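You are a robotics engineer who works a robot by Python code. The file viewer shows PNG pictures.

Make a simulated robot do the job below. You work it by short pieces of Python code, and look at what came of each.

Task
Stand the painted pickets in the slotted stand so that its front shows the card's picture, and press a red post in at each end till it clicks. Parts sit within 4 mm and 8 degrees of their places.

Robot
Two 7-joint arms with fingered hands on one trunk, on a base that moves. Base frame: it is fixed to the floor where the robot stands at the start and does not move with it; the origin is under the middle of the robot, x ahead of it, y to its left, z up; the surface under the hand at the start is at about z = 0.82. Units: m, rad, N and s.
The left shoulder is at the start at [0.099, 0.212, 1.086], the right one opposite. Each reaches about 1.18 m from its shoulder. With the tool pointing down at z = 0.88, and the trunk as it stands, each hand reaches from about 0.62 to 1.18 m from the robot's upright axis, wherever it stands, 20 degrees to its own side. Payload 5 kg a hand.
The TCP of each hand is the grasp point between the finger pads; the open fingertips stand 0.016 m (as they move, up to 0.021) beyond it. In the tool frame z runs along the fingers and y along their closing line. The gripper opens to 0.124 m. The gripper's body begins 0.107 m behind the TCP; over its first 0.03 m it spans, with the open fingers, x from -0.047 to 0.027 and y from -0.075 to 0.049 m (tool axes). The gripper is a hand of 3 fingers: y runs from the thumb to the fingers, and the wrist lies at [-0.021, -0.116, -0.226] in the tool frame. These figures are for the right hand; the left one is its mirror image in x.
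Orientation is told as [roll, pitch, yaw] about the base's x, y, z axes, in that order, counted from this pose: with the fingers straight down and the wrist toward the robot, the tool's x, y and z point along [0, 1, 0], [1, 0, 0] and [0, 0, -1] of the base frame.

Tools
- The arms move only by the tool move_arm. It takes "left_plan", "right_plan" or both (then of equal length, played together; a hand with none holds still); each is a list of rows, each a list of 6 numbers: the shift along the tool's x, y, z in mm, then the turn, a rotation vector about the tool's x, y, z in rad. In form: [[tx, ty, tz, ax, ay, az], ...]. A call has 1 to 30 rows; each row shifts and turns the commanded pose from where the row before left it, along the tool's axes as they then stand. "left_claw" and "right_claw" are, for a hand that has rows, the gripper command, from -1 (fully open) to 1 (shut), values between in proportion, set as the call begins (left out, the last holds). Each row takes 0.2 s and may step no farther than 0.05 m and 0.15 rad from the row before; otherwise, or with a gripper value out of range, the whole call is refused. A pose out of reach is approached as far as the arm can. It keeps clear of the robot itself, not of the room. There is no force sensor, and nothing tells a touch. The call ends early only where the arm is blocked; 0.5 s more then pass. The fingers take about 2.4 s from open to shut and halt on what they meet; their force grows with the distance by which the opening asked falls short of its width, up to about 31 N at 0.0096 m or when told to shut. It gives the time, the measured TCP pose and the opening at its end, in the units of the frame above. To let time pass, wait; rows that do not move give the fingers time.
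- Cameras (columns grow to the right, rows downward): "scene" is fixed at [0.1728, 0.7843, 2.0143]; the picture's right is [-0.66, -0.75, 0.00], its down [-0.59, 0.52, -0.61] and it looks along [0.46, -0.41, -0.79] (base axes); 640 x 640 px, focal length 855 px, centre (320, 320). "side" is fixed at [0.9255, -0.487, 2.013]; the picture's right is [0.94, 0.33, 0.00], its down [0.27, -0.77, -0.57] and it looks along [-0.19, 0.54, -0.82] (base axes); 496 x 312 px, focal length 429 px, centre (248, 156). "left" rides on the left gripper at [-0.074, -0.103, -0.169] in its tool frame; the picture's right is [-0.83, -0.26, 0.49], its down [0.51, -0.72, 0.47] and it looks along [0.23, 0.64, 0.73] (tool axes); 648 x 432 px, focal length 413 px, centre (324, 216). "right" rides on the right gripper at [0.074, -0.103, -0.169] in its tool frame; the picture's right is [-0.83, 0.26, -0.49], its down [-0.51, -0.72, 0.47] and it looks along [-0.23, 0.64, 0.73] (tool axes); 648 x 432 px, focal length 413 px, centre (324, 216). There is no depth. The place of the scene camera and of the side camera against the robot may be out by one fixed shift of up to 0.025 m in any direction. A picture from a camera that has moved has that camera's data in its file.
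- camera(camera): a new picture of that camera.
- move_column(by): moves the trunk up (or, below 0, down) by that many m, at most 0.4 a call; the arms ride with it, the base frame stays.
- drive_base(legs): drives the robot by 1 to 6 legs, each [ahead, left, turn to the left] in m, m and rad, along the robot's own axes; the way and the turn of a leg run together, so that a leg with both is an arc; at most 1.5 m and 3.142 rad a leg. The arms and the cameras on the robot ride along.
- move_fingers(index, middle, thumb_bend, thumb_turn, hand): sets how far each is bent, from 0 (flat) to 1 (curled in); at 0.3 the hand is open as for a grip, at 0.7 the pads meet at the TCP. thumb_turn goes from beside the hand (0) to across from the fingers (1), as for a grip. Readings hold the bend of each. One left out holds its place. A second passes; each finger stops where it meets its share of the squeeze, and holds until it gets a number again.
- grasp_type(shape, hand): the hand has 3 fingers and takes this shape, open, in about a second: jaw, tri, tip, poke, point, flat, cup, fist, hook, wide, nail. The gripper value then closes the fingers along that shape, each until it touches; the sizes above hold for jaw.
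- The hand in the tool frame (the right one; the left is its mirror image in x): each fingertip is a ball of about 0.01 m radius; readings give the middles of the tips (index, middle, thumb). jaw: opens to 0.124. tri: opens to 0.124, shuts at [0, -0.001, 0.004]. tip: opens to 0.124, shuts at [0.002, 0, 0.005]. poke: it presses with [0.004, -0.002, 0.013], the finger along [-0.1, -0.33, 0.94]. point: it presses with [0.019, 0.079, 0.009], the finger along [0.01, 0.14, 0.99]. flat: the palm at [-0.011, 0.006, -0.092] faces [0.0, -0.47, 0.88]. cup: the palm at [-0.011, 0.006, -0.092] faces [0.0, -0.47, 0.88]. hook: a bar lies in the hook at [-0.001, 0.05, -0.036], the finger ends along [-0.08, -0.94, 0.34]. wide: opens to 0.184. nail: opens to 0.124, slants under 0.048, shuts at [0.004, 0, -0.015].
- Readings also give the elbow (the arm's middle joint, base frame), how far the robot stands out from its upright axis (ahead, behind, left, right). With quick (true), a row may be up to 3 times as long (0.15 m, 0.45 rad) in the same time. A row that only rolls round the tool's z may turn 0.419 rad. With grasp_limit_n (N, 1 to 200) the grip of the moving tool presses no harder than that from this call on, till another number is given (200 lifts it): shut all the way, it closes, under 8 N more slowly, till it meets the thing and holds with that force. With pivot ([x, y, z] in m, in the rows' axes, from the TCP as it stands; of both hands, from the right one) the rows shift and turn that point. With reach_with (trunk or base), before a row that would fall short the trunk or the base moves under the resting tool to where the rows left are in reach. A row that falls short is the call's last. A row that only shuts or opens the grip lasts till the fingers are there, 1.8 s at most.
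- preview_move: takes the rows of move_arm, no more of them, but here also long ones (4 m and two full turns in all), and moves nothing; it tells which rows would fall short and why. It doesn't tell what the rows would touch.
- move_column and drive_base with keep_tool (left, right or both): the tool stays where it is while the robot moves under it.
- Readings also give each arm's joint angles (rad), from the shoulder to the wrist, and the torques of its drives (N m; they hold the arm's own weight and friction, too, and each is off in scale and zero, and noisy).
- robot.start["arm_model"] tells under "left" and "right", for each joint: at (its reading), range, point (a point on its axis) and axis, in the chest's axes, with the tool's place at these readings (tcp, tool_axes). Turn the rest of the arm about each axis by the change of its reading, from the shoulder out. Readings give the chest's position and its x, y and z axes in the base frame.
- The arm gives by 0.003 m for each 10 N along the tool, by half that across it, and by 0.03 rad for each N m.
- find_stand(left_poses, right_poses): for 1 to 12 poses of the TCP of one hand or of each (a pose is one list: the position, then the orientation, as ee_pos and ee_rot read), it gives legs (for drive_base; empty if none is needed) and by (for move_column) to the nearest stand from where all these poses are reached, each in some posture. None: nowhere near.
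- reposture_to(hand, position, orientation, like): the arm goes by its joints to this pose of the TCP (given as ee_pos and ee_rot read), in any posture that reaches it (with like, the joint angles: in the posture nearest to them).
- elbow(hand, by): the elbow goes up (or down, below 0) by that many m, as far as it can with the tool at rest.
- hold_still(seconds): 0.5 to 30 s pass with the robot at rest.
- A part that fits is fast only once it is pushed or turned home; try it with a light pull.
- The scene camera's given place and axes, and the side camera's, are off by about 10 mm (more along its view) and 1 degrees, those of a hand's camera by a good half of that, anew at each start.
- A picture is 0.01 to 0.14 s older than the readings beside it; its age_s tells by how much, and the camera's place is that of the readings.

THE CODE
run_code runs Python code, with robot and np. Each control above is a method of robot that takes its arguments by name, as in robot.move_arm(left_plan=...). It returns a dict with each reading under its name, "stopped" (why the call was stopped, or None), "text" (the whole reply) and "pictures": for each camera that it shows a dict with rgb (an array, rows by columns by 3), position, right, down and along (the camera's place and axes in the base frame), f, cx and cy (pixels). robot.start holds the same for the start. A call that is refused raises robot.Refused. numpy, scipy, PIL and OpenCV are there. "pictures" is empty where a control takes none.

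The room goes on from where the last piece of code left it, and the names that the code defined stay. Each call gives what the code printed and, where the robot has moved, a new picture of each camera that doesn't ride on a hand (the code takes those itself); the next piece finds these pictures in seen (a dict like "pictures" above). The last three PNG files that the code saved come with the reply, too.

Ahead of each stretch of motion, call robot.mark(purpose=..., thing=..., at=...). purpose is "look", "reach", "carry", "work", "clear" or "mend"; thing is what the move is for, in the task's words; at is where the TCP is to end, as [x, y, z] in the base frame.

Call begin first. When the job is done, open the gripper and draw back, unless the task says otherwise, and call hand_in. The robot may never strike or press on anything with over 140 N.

Request:
begin()

```text
The code runs in /workdir/runs/start0.
time: 0.0
left_ee_pos: [0.5466, 0.5326, 1.0726]
left_ee_rot: [0.0, -0.002, 0.0]
left_opening: 0.1233
left_shape: jaw
left_bend: [0.3, 0.3, 0.3, 0.97]
left_fingertips: [[-0.0096, 0.0715, 0.0048], [0.016, 0.0709, 0.0049], [0.0002, -0.0722, 0.0018]]
left_joint angles: [0.726, 1.321, 0.634, 2.096, 1.419, -1.735, 0.372]
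left_joint torques: [11.66, 44.21, 12.33, 0.77, -0.08, 1.73, 0.33]
left_elbow: [0.135, 0.6824, 0.9883]
right_ee_pos: [0.7385, 0.0225, 1.0919]
right_ee_rot: [0.0, 0.0, 0.001]
right_opening: 0.1236
right_shape: jaw
right_bend: [0.3, 0.3, 0.3, 0.97]
right_fingertips: [[0.0093, 0.0707, 0.0037], [-0.0161, 0.0717, 0.0043], [0.0005, -0.0711, 0.0015]]
right_joint angles: [2.091, 0.358, -0.913, 1.854, 0.923, -2.011, 1.107]
right_joint torques: [42.55, -0.39, 17.11, 0.02, -1.24, 0.39, -0.8]
right_elbow: [0.5608, -0.3529, 1.0571]
trunk travel left (down, up): [-0.275, 0.288]
robot x, y, heading: [0.0006, -0.0014, -0.003]
stands out: [0.834, 0.297, 0.764, 0.439]
chest position: [0.0841, -0.0005, 1.0991]
chest axes: [[0.8074, 0.0, -0.59], [0.0, 1.0, 0.0], [0.59, 0.0, 0.8074]]
at 0 s; pictures: scene, side
```

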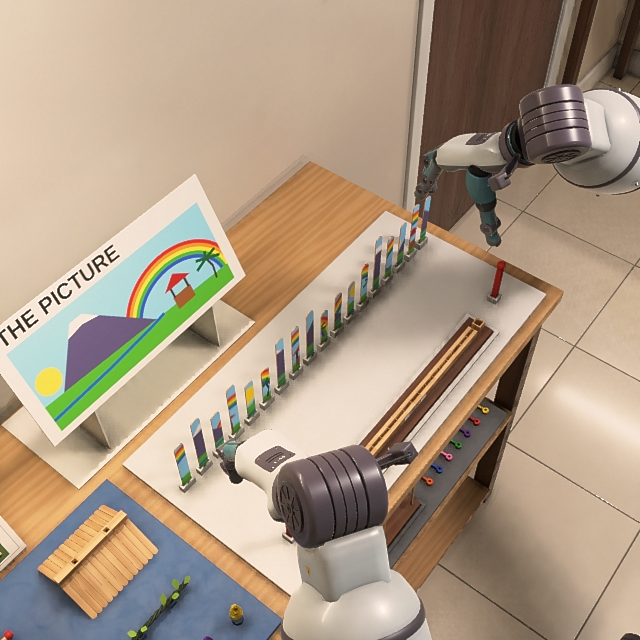

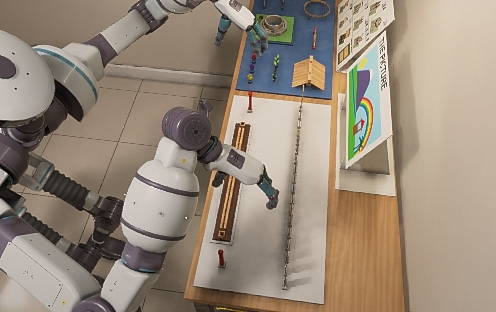

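```python
from PIL import Image
import json
print(robot.start.keys())
print(robot.start['text'][:3000])
P0=robot.start['pictures']
for k,v in P0.items():
    print(k,{kk:(vv if kk!='rgb' else vv.shape) for kk,vv in v.items()})
L=robot.camera(camera='left'); R=robot.camera(camera='right')
print(L.keys())
for r in (L,R):
    for k,v in r['pictures'].items():
        print(k,{kk:(vv if kk!='rgb' else vv.shape) for kk,vv in v.items()})
        Image.fromarray(v['rgb']).resize((1296,864),Image.LANCZOS).save(k+'0.png')
Image.fromarray(P0['scene']['rgb']).resize((1600,1600),Image.LANCZOS).save('scene0.png')
print(robot.start['arm_model'])
```

```text
dict_keys(['stopped', 'text', 'time', 'left_ee_pos', 'left_ee_rot', 'left_opening', 'left_shape', 'left_bend', 'left_fingertips', 'left_joint angles', 'left_joint torques', 'left_elbow', 'right_ee_pos', 'right_ee_rot', 'right_opening', 'right_shape', 'right_bend', 'right_fingertips', 'right_joint angles', 'right_joint torques', 'right_elbow', 'trunk travel left (down, up)', 'robot x, y, heading', 'stands out', 'chest position', 'chest axes', 'pictures', 'arm_model'])
time: 0.0
left_ee_pos: [0.5466, 0.5326, 1.0726]
left_ee_rot: [0.0, -0.002, 0.0]
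left_opening: 0.1233
left_shape: jaw
left_bend: [0.3, 0.3, 0.3, 0.97]
left_fingertips: [[-0.0096, 0.0715, 0.0048], [0.016, 0.0709, 0.0049], [0.0002, -0.0722, 0.0018]]
left_joint angles: [0.726, 1.321, 0.634, 2.096, 1.419, -1.735, 0.372]
left_joint torques: [11.66, 44.21, 12.33, 0.77, -0.08, 1.73, 0.33]
left_elbow: [0.135, 0.6824, 0.9883]
right_ee_pos: [0.7385, 0.0225, 1.0919]
right_ee_rot: [0.0, 0.0, 0.001]
right_opening: 0.1236
right_shape: jaw
right_bend: [0.3, 0.3, 0.3, 0.97]
right_fingertips: [[0.0093, 0.0707, 0.0037], [-0.0161, 0.0717, 0.0043], [0.0005, -0.0711, 0.0015]]
right_joint angles: [2.091, 0.358, -0.913, 1.854, 0.923, -2.011, 1.107]
right_joint torques: [42.55, -0.39, 17.11, 0.02, -1.24, 0.39, -0.8]
right_elbow: [0.5608, -0.3529, 1.0571]
trunk travel left (down, up): [-0.275, 0.288]
robot x, y, heading: [0.0006, -0.0014, -0.003]
stands out: [0.834, 0.297, 0.764, 0.439]
chest position: [0.0841, -0.0005, 1.0991]
chest axes: [[0.8074, 0.0, -0.59], [0.0, 1.0, 0.0], [0.59, 0.0, 0.8074]]
scene {'position': array([0.1728, 0.7843, 2.0143]), 'right': array([-0.6615, -0.75  ,  0.    ]), 'down': array([-0.5928,  0.5228, -0.6126]), 'along': array([ 0.4594, -0.4052, -0.7904]), 'f': 855.1, 'cx': 320.0, 'cy': 320.0, 'age_s': 0.117, 'rgb': (640, 640, 3)}
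right {'position': array([0.6348, 0.0953, 1.2602]), 'right': array([ 0.2618, -0.8303,  0.4919]), 'down': array([-0.7212, -0.507 , -0.4719]), 'along': array([ 0.6413, -0.2313, -0.7316]), 'f': 413.3, 'cx': 324.0, 'cy': 216.0, 'age_s': 0.118, 'rgb': (432, 648, 3)}
left {'position': array([0.4422, 0.4612, 1.24  ]), 'right': array([-0.2619, -0.8298, -0.4927]), 'down': array([-0.7218,  0.5073, -0.4707]), 'along': array([ 0.6406,  0.2324, -0.7319]), 'f': 413.3, 'cx': 324.0, 'cy': 216.0, 'age_s': 0.11, 'rgb': (432, 648, 3)}
side {'position': array([ 0.9255, -0.487 ,  2.013 ]), 'right': array([0.9431, 0.3326, 0.    ]), 'down': array([ 0.2733, -0.7749, -0.57  ]), 'along': array([-0.1896,  0.5375, -0.8217]), 'f': 428.6, 'cx': 248.0, 'cy': 156.0, 'age_s': 0.103, 'rgb': (312, 496, 3)}
dict_keys(['stopped', 'text', 'taken', 'pictures'])
left {'position': array([0.4422, 0.4612, 1.24  ]), 'right': array([-0.2619, -0.8298, -0.4927]), 'down': array([-0.7218,  0.5073, -0.4707]), 'along': array([ 0.6406,  0.2324, -0.7319]), 'f': 413.3, 'cx': 324.0, 'cy': 216.0, 'age_s': 0.11, 'rgb': (432, 648, 3)}
right {'position': array([0.6348, 0.0953, 1.2602]), 'right': array([ 0.2618, -0.8303,  0.4919]), 'down': array([-0.7212, -0.507 , -0.4719]), 'along': array([ 0.6413, -0.2313, -0.7316]), 'f': 413.3, 'cx': 324.0, 'cy': 216.0, 'age_s': 0.118, 'rgb': (432, 648, 3)}
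{'left': {'at': [0.72536, 1.32052, 0.63425, 2.09562, 1.41895, -1.73521, 0.37158], 'range': [[-1.15192, 2.96706], [-0.40143, 2.56563], [-2.56563, 2.56563], [0.03491, 2.51327], [-2.86234, 2.86234], [-2.00713, 2.00713], [-3.00197, 3.00197]], 'point': [[0.02, 0.1279, 0.0], [0.02, 0.2117, 0.0], [0.0436, 0.3508, -0.0266], [0.1066, 0.6805, -0.0541], [0.1312, 0.6626, 0.0885], [0.1641, 0.555, 0.3669], [0.2168, 0.555, 0.351]], 'axis': [[0.0, -1.0, 0.0], [0.7482, 0.0, 0.6634], [-0.1644, -0.9688, 0.1854], [0.9611, -0.1996, -0.1909], [-0.1097, 0.3584, -0.9271], [-0.1052, -0.9317, -0.3477], [-0.9571, -0.0001, 0.2897]], 'slides': [False, False, False, False, False, False, False], 'tcp': [0.3907, 0.5337, 0.2532], 'tool_axes': [[0.0, 1.0, 0.0001], [0.8074, 0.0, 0.5901], [0.5901, 0.0001, -0.8074]]}, 'right': {'at': [2.0916, 0.35709, -0.91211, 1.85389, 0.92363, -2.0101, 1.10602], 'range': [[-1.15192, 2.96706], [-0.40143, 2.56563], [-2.56563, 2.56563], [0.03491, 2.51327], [-2.86234, 2.86234], [-2.00713, 2.00713], [-3.00197, 3.00197]], 'point': [[0.02, -0.128, 0.0], [0.02, -0.2117, 0.0], [0.1366, -0.2619, 0.0669], [0.4065, -0.3524, 0.247], [0.393, -0.2427, 0.3421], [0.3061, 0.0003, 0.4958], [0.3587, 0.0003, 0.4798]], 'axis': [[0.0, -1.0, 0.0], [0.4976, 0.0, -0.8674], [0.8127, -0.3496, 0.4662], [-0.5791, -0.5735, 0.5794], [-0.2893, 0.809, 0.5117], [0.259, -0.4484, 0.8555], [0.9571, -0.0001, -0.2898]], 'slides': [False, False, False, False, False, False, False], 'tcp': [0.5326, 0.0216, 0.382], 'tool_axes': [[0.0001, 1.0, 0.0002], [0.8075, -0.0002, 0.5899], [0.5899, 0.0, -0.8075]]}}
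at 0 s; pictures: left0.png, right0.png, scene0.png
```

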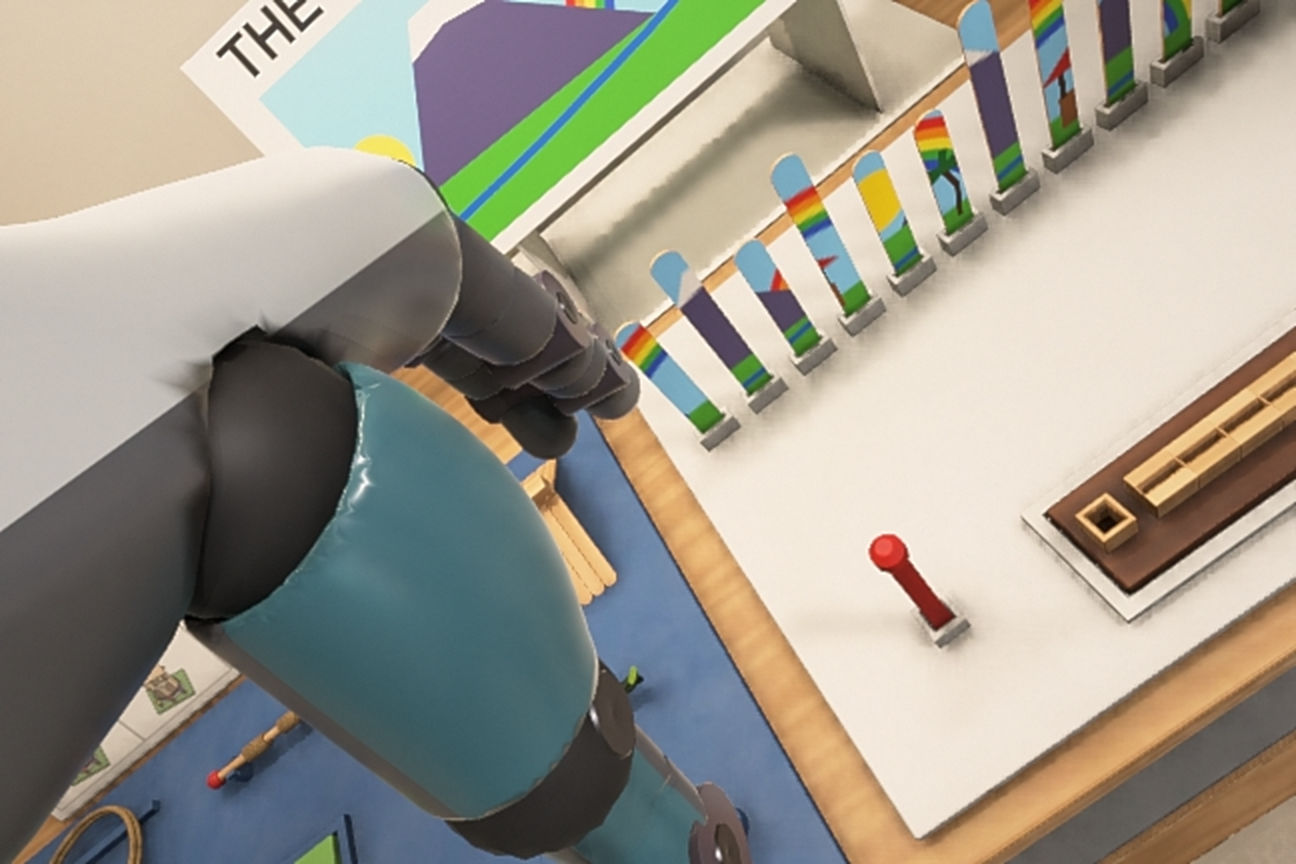

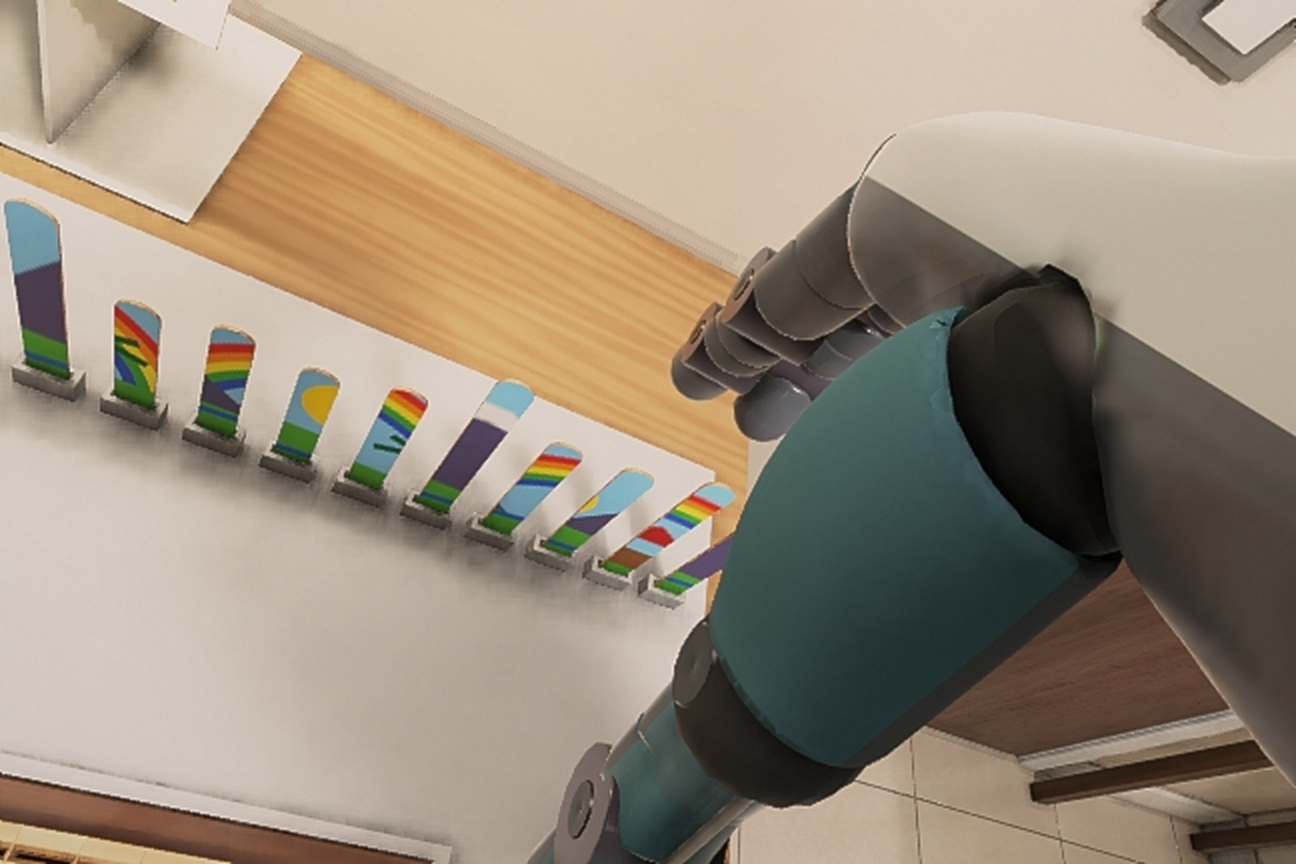

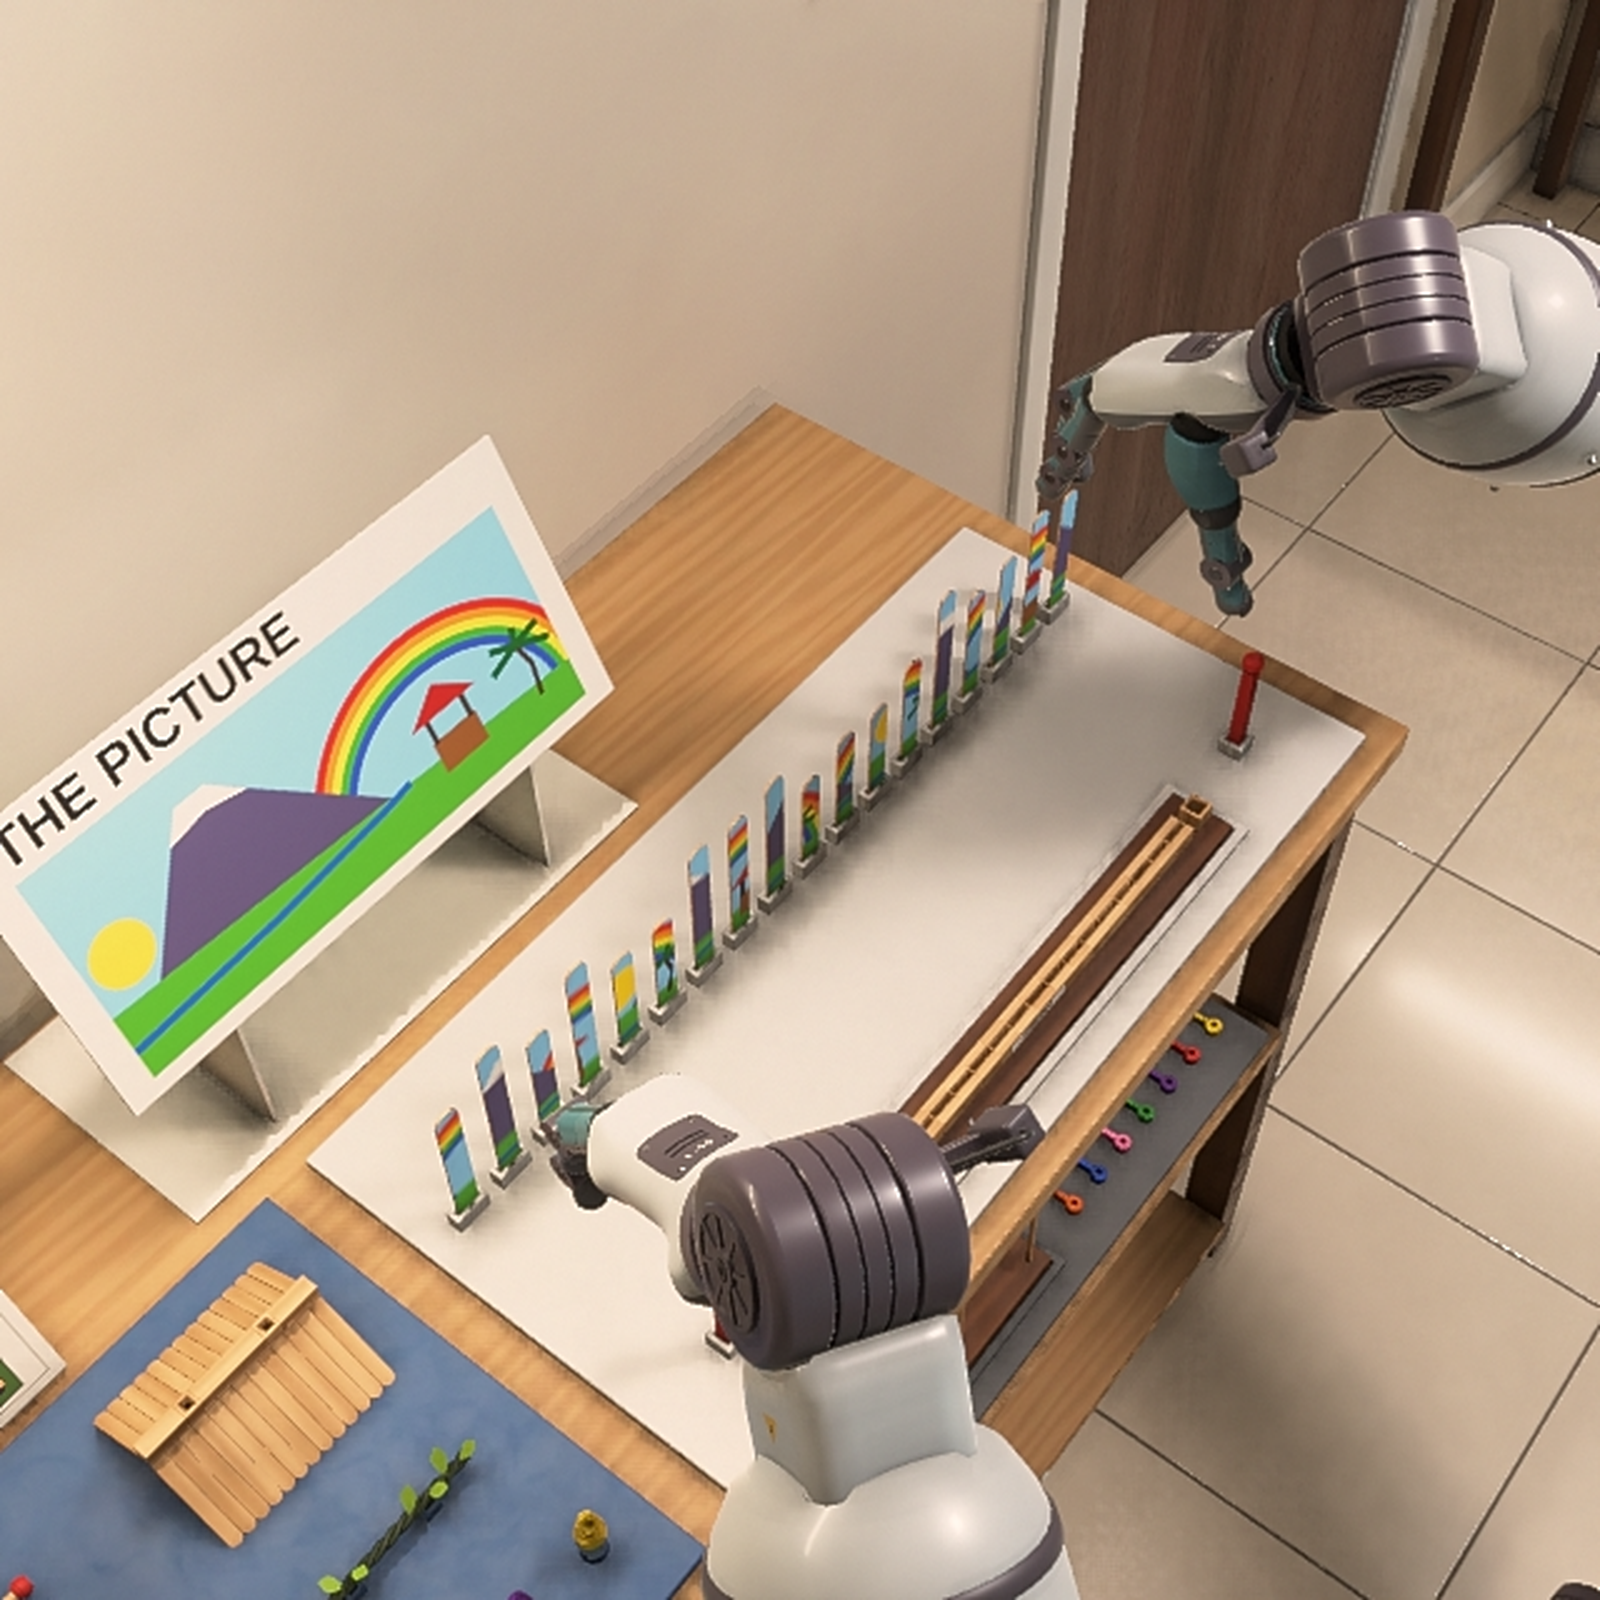

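```python
import cv2, pickle
def crop(im,box,s,name,grid=None):
    x0,y0,x1,y1=box
    a=Image.fromarray(im).crop(box).resize((int((x1-x0)*s),int((y1-y0)*s)),Image.BICUBIC)
    if grid:
        from PIL import ImageDraw
        d=ImageDraw.Draw(a)
        for x in range((x0//grid+1)*grid,x1,grid):
            X=(x-x0+0.5)*s; d.line([(X,0),(X,8)],fill=(0,255,255)); d.text((X+2,8),str(x),fill=(0,0,255))
        for y in range((y0//grid+1)*grid,y1,grid):
            Y=(y-y0+0.5)*s; d.line([(0,Y),(8,Y)],fill=(0,255,255)); d.text((10,Y-5),str(y),fill=(0,0,255))
    a.save(name)
S0=P0['scene']; D0=P0['side']; L0=L['pictures']['left']; R0=R['pictures']['right']
crop(S0['rgb'],(330,280,520,480),7,'a.png',10)
crop(D0['rgb'],(180,60,340,312),5,'b.png',10)
crop(L0['rgb'],(290,0,648,240),4.5,'c.png',20)
```

```text
at 0 s; pictures: a.png, b.png, c.png
```

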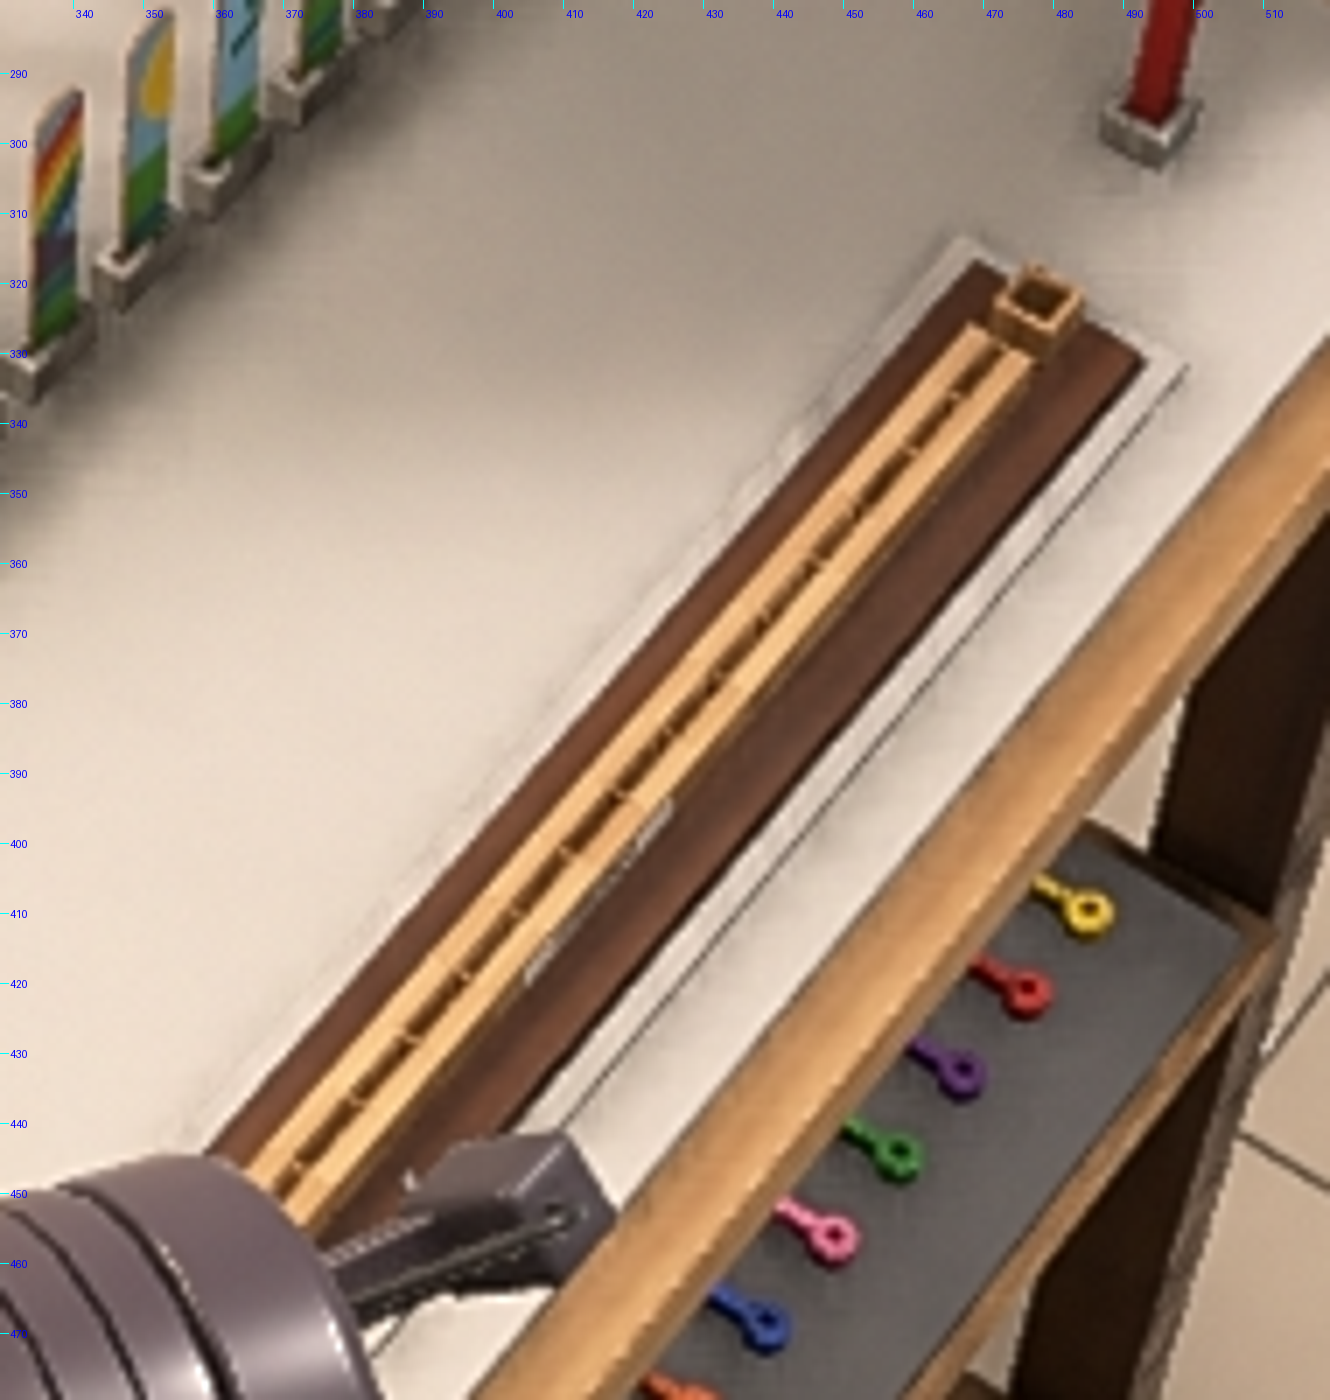

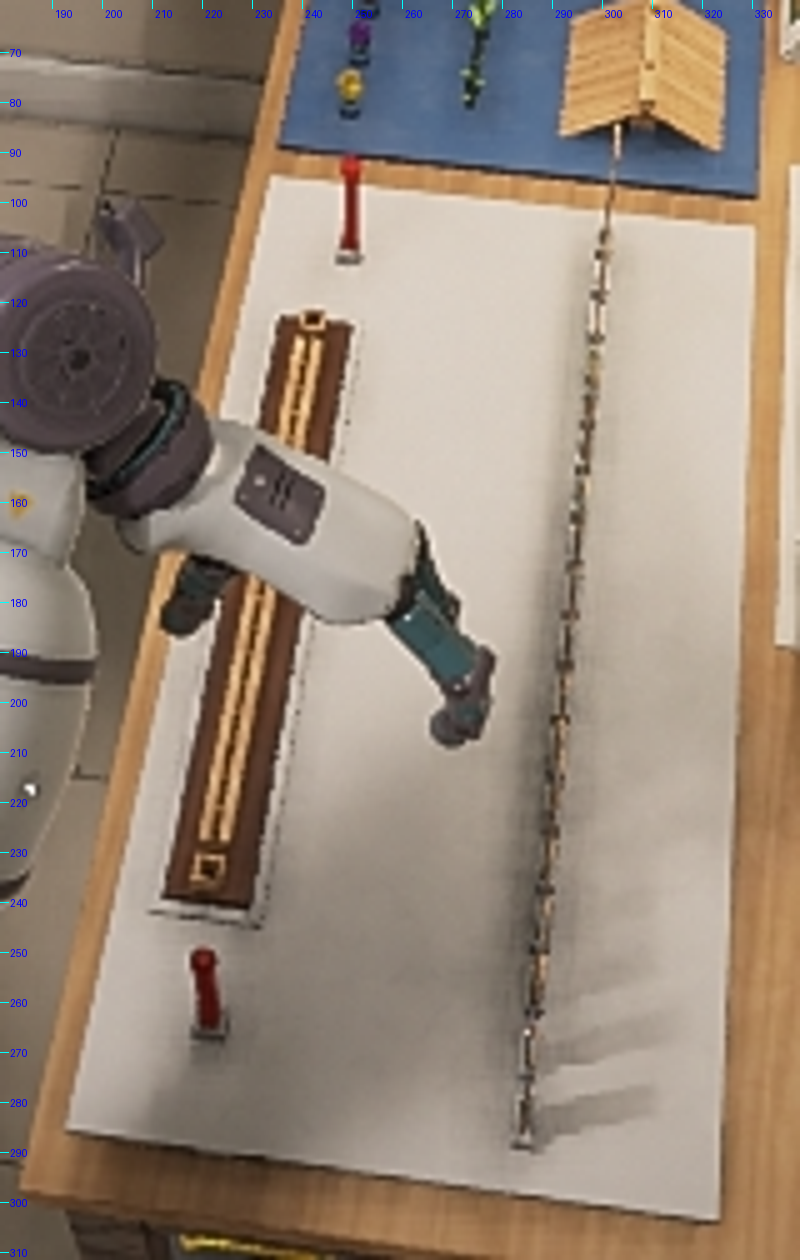

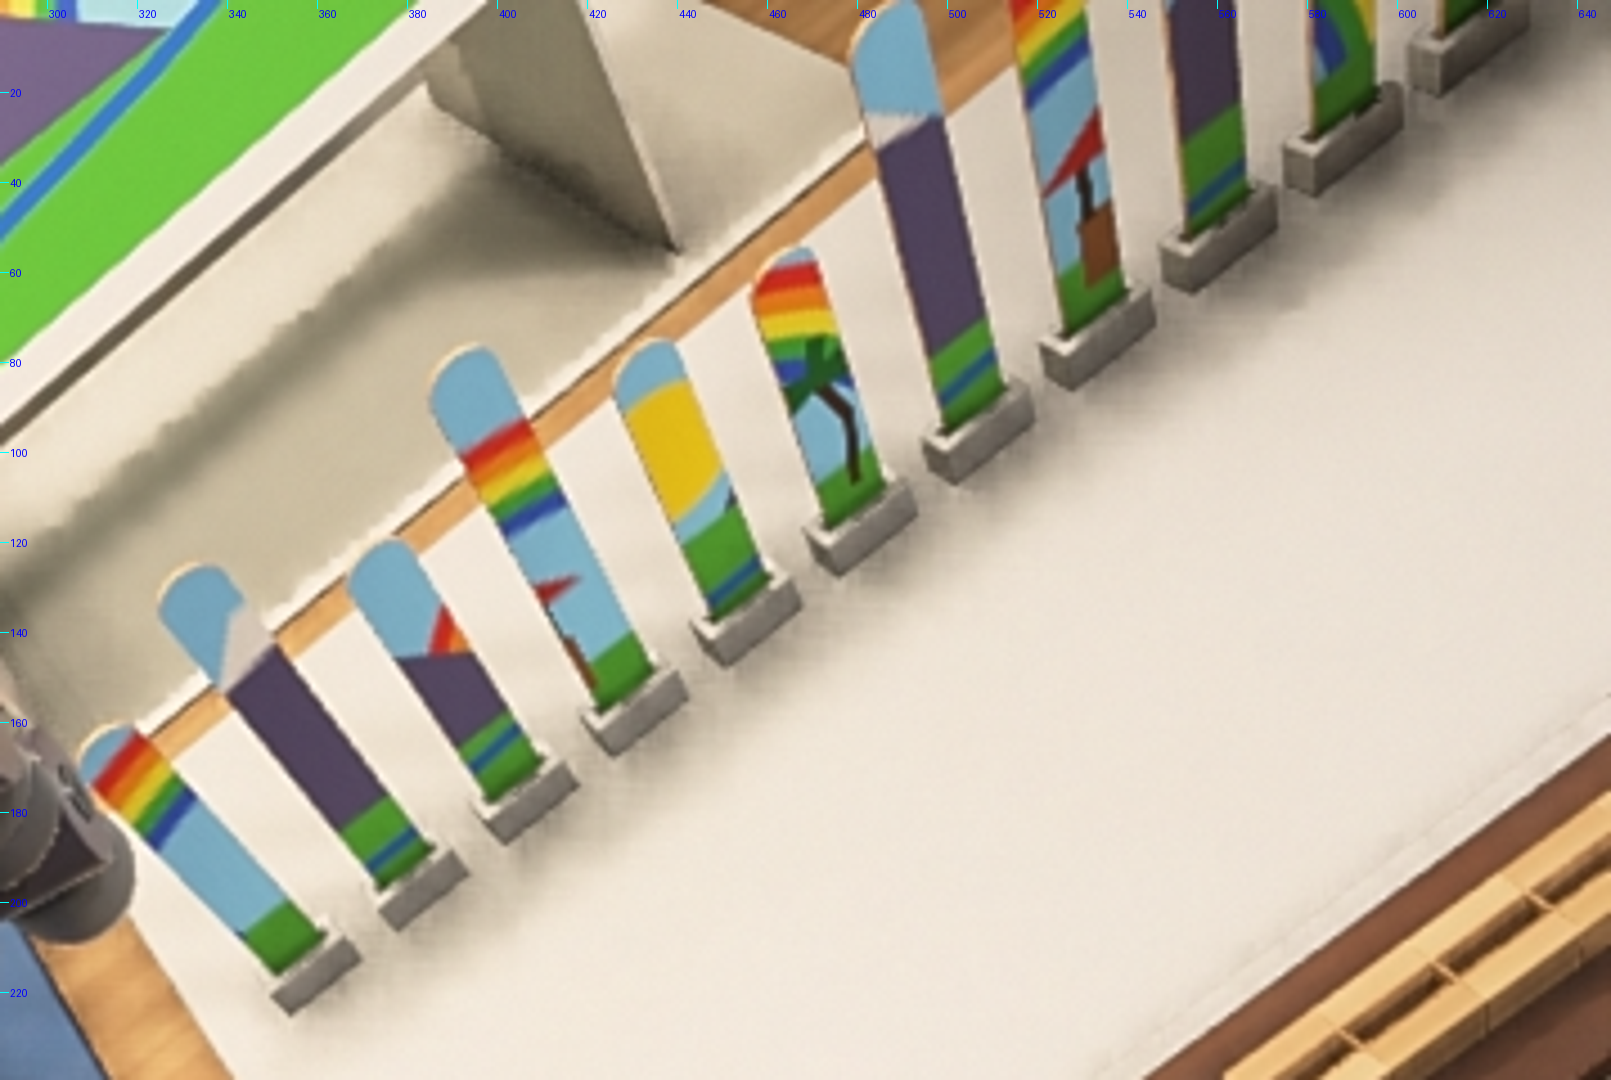

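```python
def ray(c,u,v):
    d=np.array(c['along'])+np.array(c['right'])*(u-c['cx'])/c['f']+np.array(c['down'])*(v-c['cy'])/c['f']
    return np.array(c['position']),d/np.linalg.norm(d)
def onz(c,u,v,z):
    o,d=ray(c,u,v); return o+d*(z-o[2])/d[2]
def proj(c,p):
    q=np.asarray(p)-np.array(c['position'])
    z=q@np.array(c['along'])
    return np.stack([c['cx']+c['f']*(q@np.array(c['right']))/z, c['cy']+c['f']*(q@np.array(c['down']))/z],-1)
def tri(obs):
    A=np.zeros((3,3));b=np.zeros(3)
    for c,u,v in obs:
        o,d=ray(c,u,v);M=np.eye(3)-np.outer(d,d);A+=M;b+=M@o
    p=np.linalg.solve(A,b)
    return p,[np.round(proj(c,p)-[u,v],1) for c,u,v in obs]
np.set_printoptions(precision=4,suppress=True,linewidth=160)
print('right sock',tri([(S0,477.5,321.5),(D0,221,233)]))
print('left sock',tri([(L0,553,259),(D0,242,123.5)]))
print('left post top',tri([(L0,444,275),(D0,249.7,92)]))
print('right post top',tri([(S0,501,264.5),(D0,220,251)]))
print('mat corner FR',tri([(S0,386,211),(D0,323,303)]))
print('mat corner NR',tri([(S0,546,294),(D0,193,285.5)]))
print('mat corner FL',tri([(S0,122.5,465),(D0,330,105)]))
print('mat corner NL',tri([(L0,459,418),(D0,234,95)]))
print('holder1',tri([(L0,359,213),(S0,187,485)]))
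print('holder18',tri([(R0,331,294),(S0,422,242),(D0,284.5,284)]))
def ortho(c,z,xr,yr,res,name=None,th=0,org=(0,0)):
    # top view: up = +x, left = +y (frame turned by th around org)
    xs=np.arange(xr[1],xr[0],-res); ys=np.arange(yr[1],yr[0],-res)
    X,Y=np.meshgrid(xs,ys,indexing='ij')
    Pw=np.stack([org[0]+np.cos(th)*X-np.sin(th)*Y,org[1]+np.sin(th)*X+np.cos(th)*Y,np.full_like(X,z)],-1)
    uv=proj(c,Pw).astype(np.float32)
    im=cv2.remap(c['rgb'],uv[...,0],uv[...,1],cv2.INTER_CUBIC)
    if name: Image.fromarray(im).save(name)
    return im
ims=[ortho(c,0.82,(0.45,1.15),(-0.3,0.7),0.001) for c in (S0,D0,L0,R0)]
Image.fromarray(np.vstack([np.hstack(ims[:2]),np.hstack(ims[2:])])).save('a.png')
```

```text
right sock (array([ 0.671 , -0.0131,  0.8486]), [array([-1.7, -0.4]), array([-1. ,  0.2])])
left sock (array([0.5943, 0.3959, 0.8536]), [array([2.8, 1.1]), array([ 0.6, -0.2])])
left post top (array([0.593 , 0.4805, 0.9273]), [array([3.5, 1.3]), array([ 0.7, -0.4])])
right post top (array([ 0.701 , -0.0902,  0.9138]), [array([-2.3, -0.5]), array([-1.5,  0.3])])
mat corner FR (array([ 0.998 , -0.1042,  0.815 ]), [array([-4.9, -2. ]), array([-3.7,  0.9])])
mat corner NR (array([ 0.6467, -0.1752,  0.8155]), [array([-2.5, -0.5]), array([-1.7,  0.3])])
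mat corner FL (array([0.8559, 0.5967, 0.83  ]), [array([-3.2, -1.5]), array([-1.4,  0.6])])
mat corner NL (array([0.5132, 0.5354, 0.8279]), [array([4.3, 2.6]), array([ 1. , -0.4])])
holder1 (array([0.7479, 0.5422, 0.8563]), [array([-0.2,  3.8]), array([-0.1, -3.1])])
holder18 (array([ 0.8898, -0.0881,  0.8309]), [array([-0.8, 10.8]), array([-6.9, -4.5]), array([-0.9, -0.4])])
at 0 s; pictures: a.png
```

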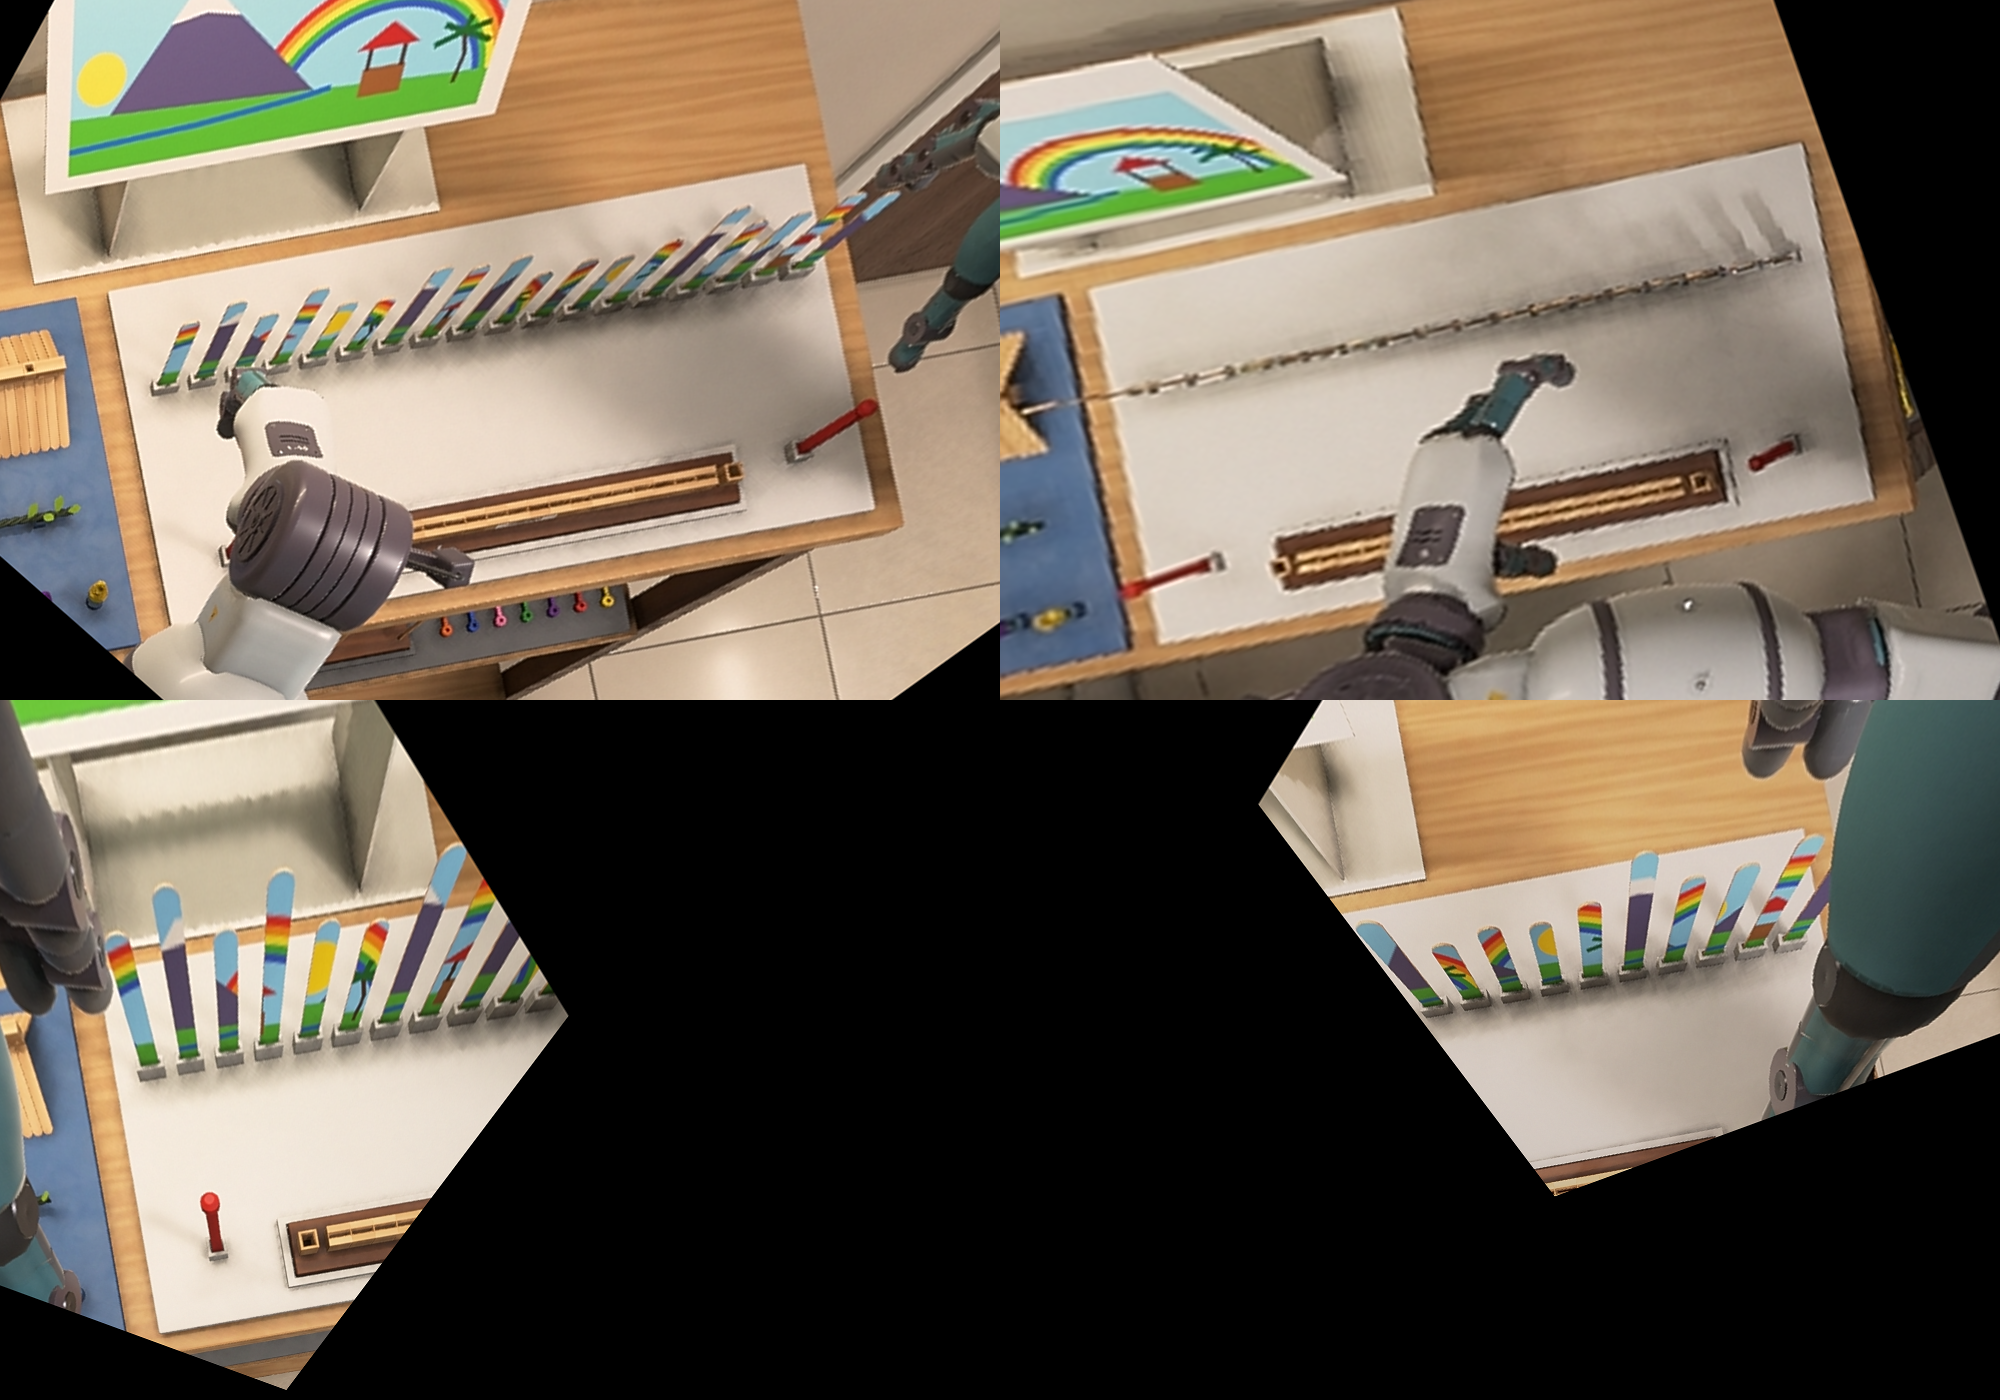

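```python
crop(S0['rgb'],(0,160,260,460),5,'a.png',20)
src=np.float32([[6.3,354.3],[196.8,202],[233.5,276],[61.5,430.8]])
W,H=1800,720
M=cv2.getPerspectiveTransform(src,np.float32([[0,0],[W,0],[W,H],[0,H]]))
card=cv2.warpPerspective(S0['rgb'],M,(W,H),flags=cv2.INTER_CUBIC)
c2=card.copy()
for i in range(1,18):
    cv2.line(c2,(i*100,0),(i*100,H),(0,0,0),1)
for i in range(18): cv2.putText(c2,str(i+1),(i*100+30,30),0,0.9,(0,0,0),2)
Image.fromarray(c2).save('b.png')
def plane_view(c,p0,ydir,s_rng,z_rng,res):
    ss=np.arange(s_rng[0],s_rng[1],res); zs=np.arange(z_rng[1],z_rng[0],-res)
    Z,S=np.meshgrid(zs,ss,indexing='ij')
    Pw=np.stack([p0[0]+S*ydir[0],p0[1]+S*ydir[1],Z],-1)
    uv=proj(c,Pw).astype(np.float32)
    return cv2.remap(c['rgb'],uv[...,0],uv[...,1],cv2.INTER_CUBIC)
ims=[]
for c,(a,b) in ((S0,((187,483),(422,240))),(L0,((358,211),(589,28))),(R0,((24,186),(331,292)))):
    pa=onz(c,*a,0.835); pb=onz(c,*b,0.835); d=(pb-pa); print(pa,pb,np.linalg.norm(d)); d/=np.linalg.norm(d)
    if c is R0: pa=pa-d*8*0.038
    ims.append(plane_view(c,pa,d,(-0.03,0.69),(0.81,0.98),0.0004))
Image.fromarray(np.vstack(ims)).save('c.png')
```

```text
[0.7569 0.5387 0.835 ] [ 0.8741 -0.0901  0.835 ] 0.6397194796072746
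[0.7738 0.5447 0.835 ] [0.8313 0.2035 0.835 ] 0.34593740468102624
[0.8379 0.2599 0.835 ] [ 0.9041 -0.0824  0.835 ] 0.3486884816464865
at 0 s; pictures: a.png, b.png, c.png
```

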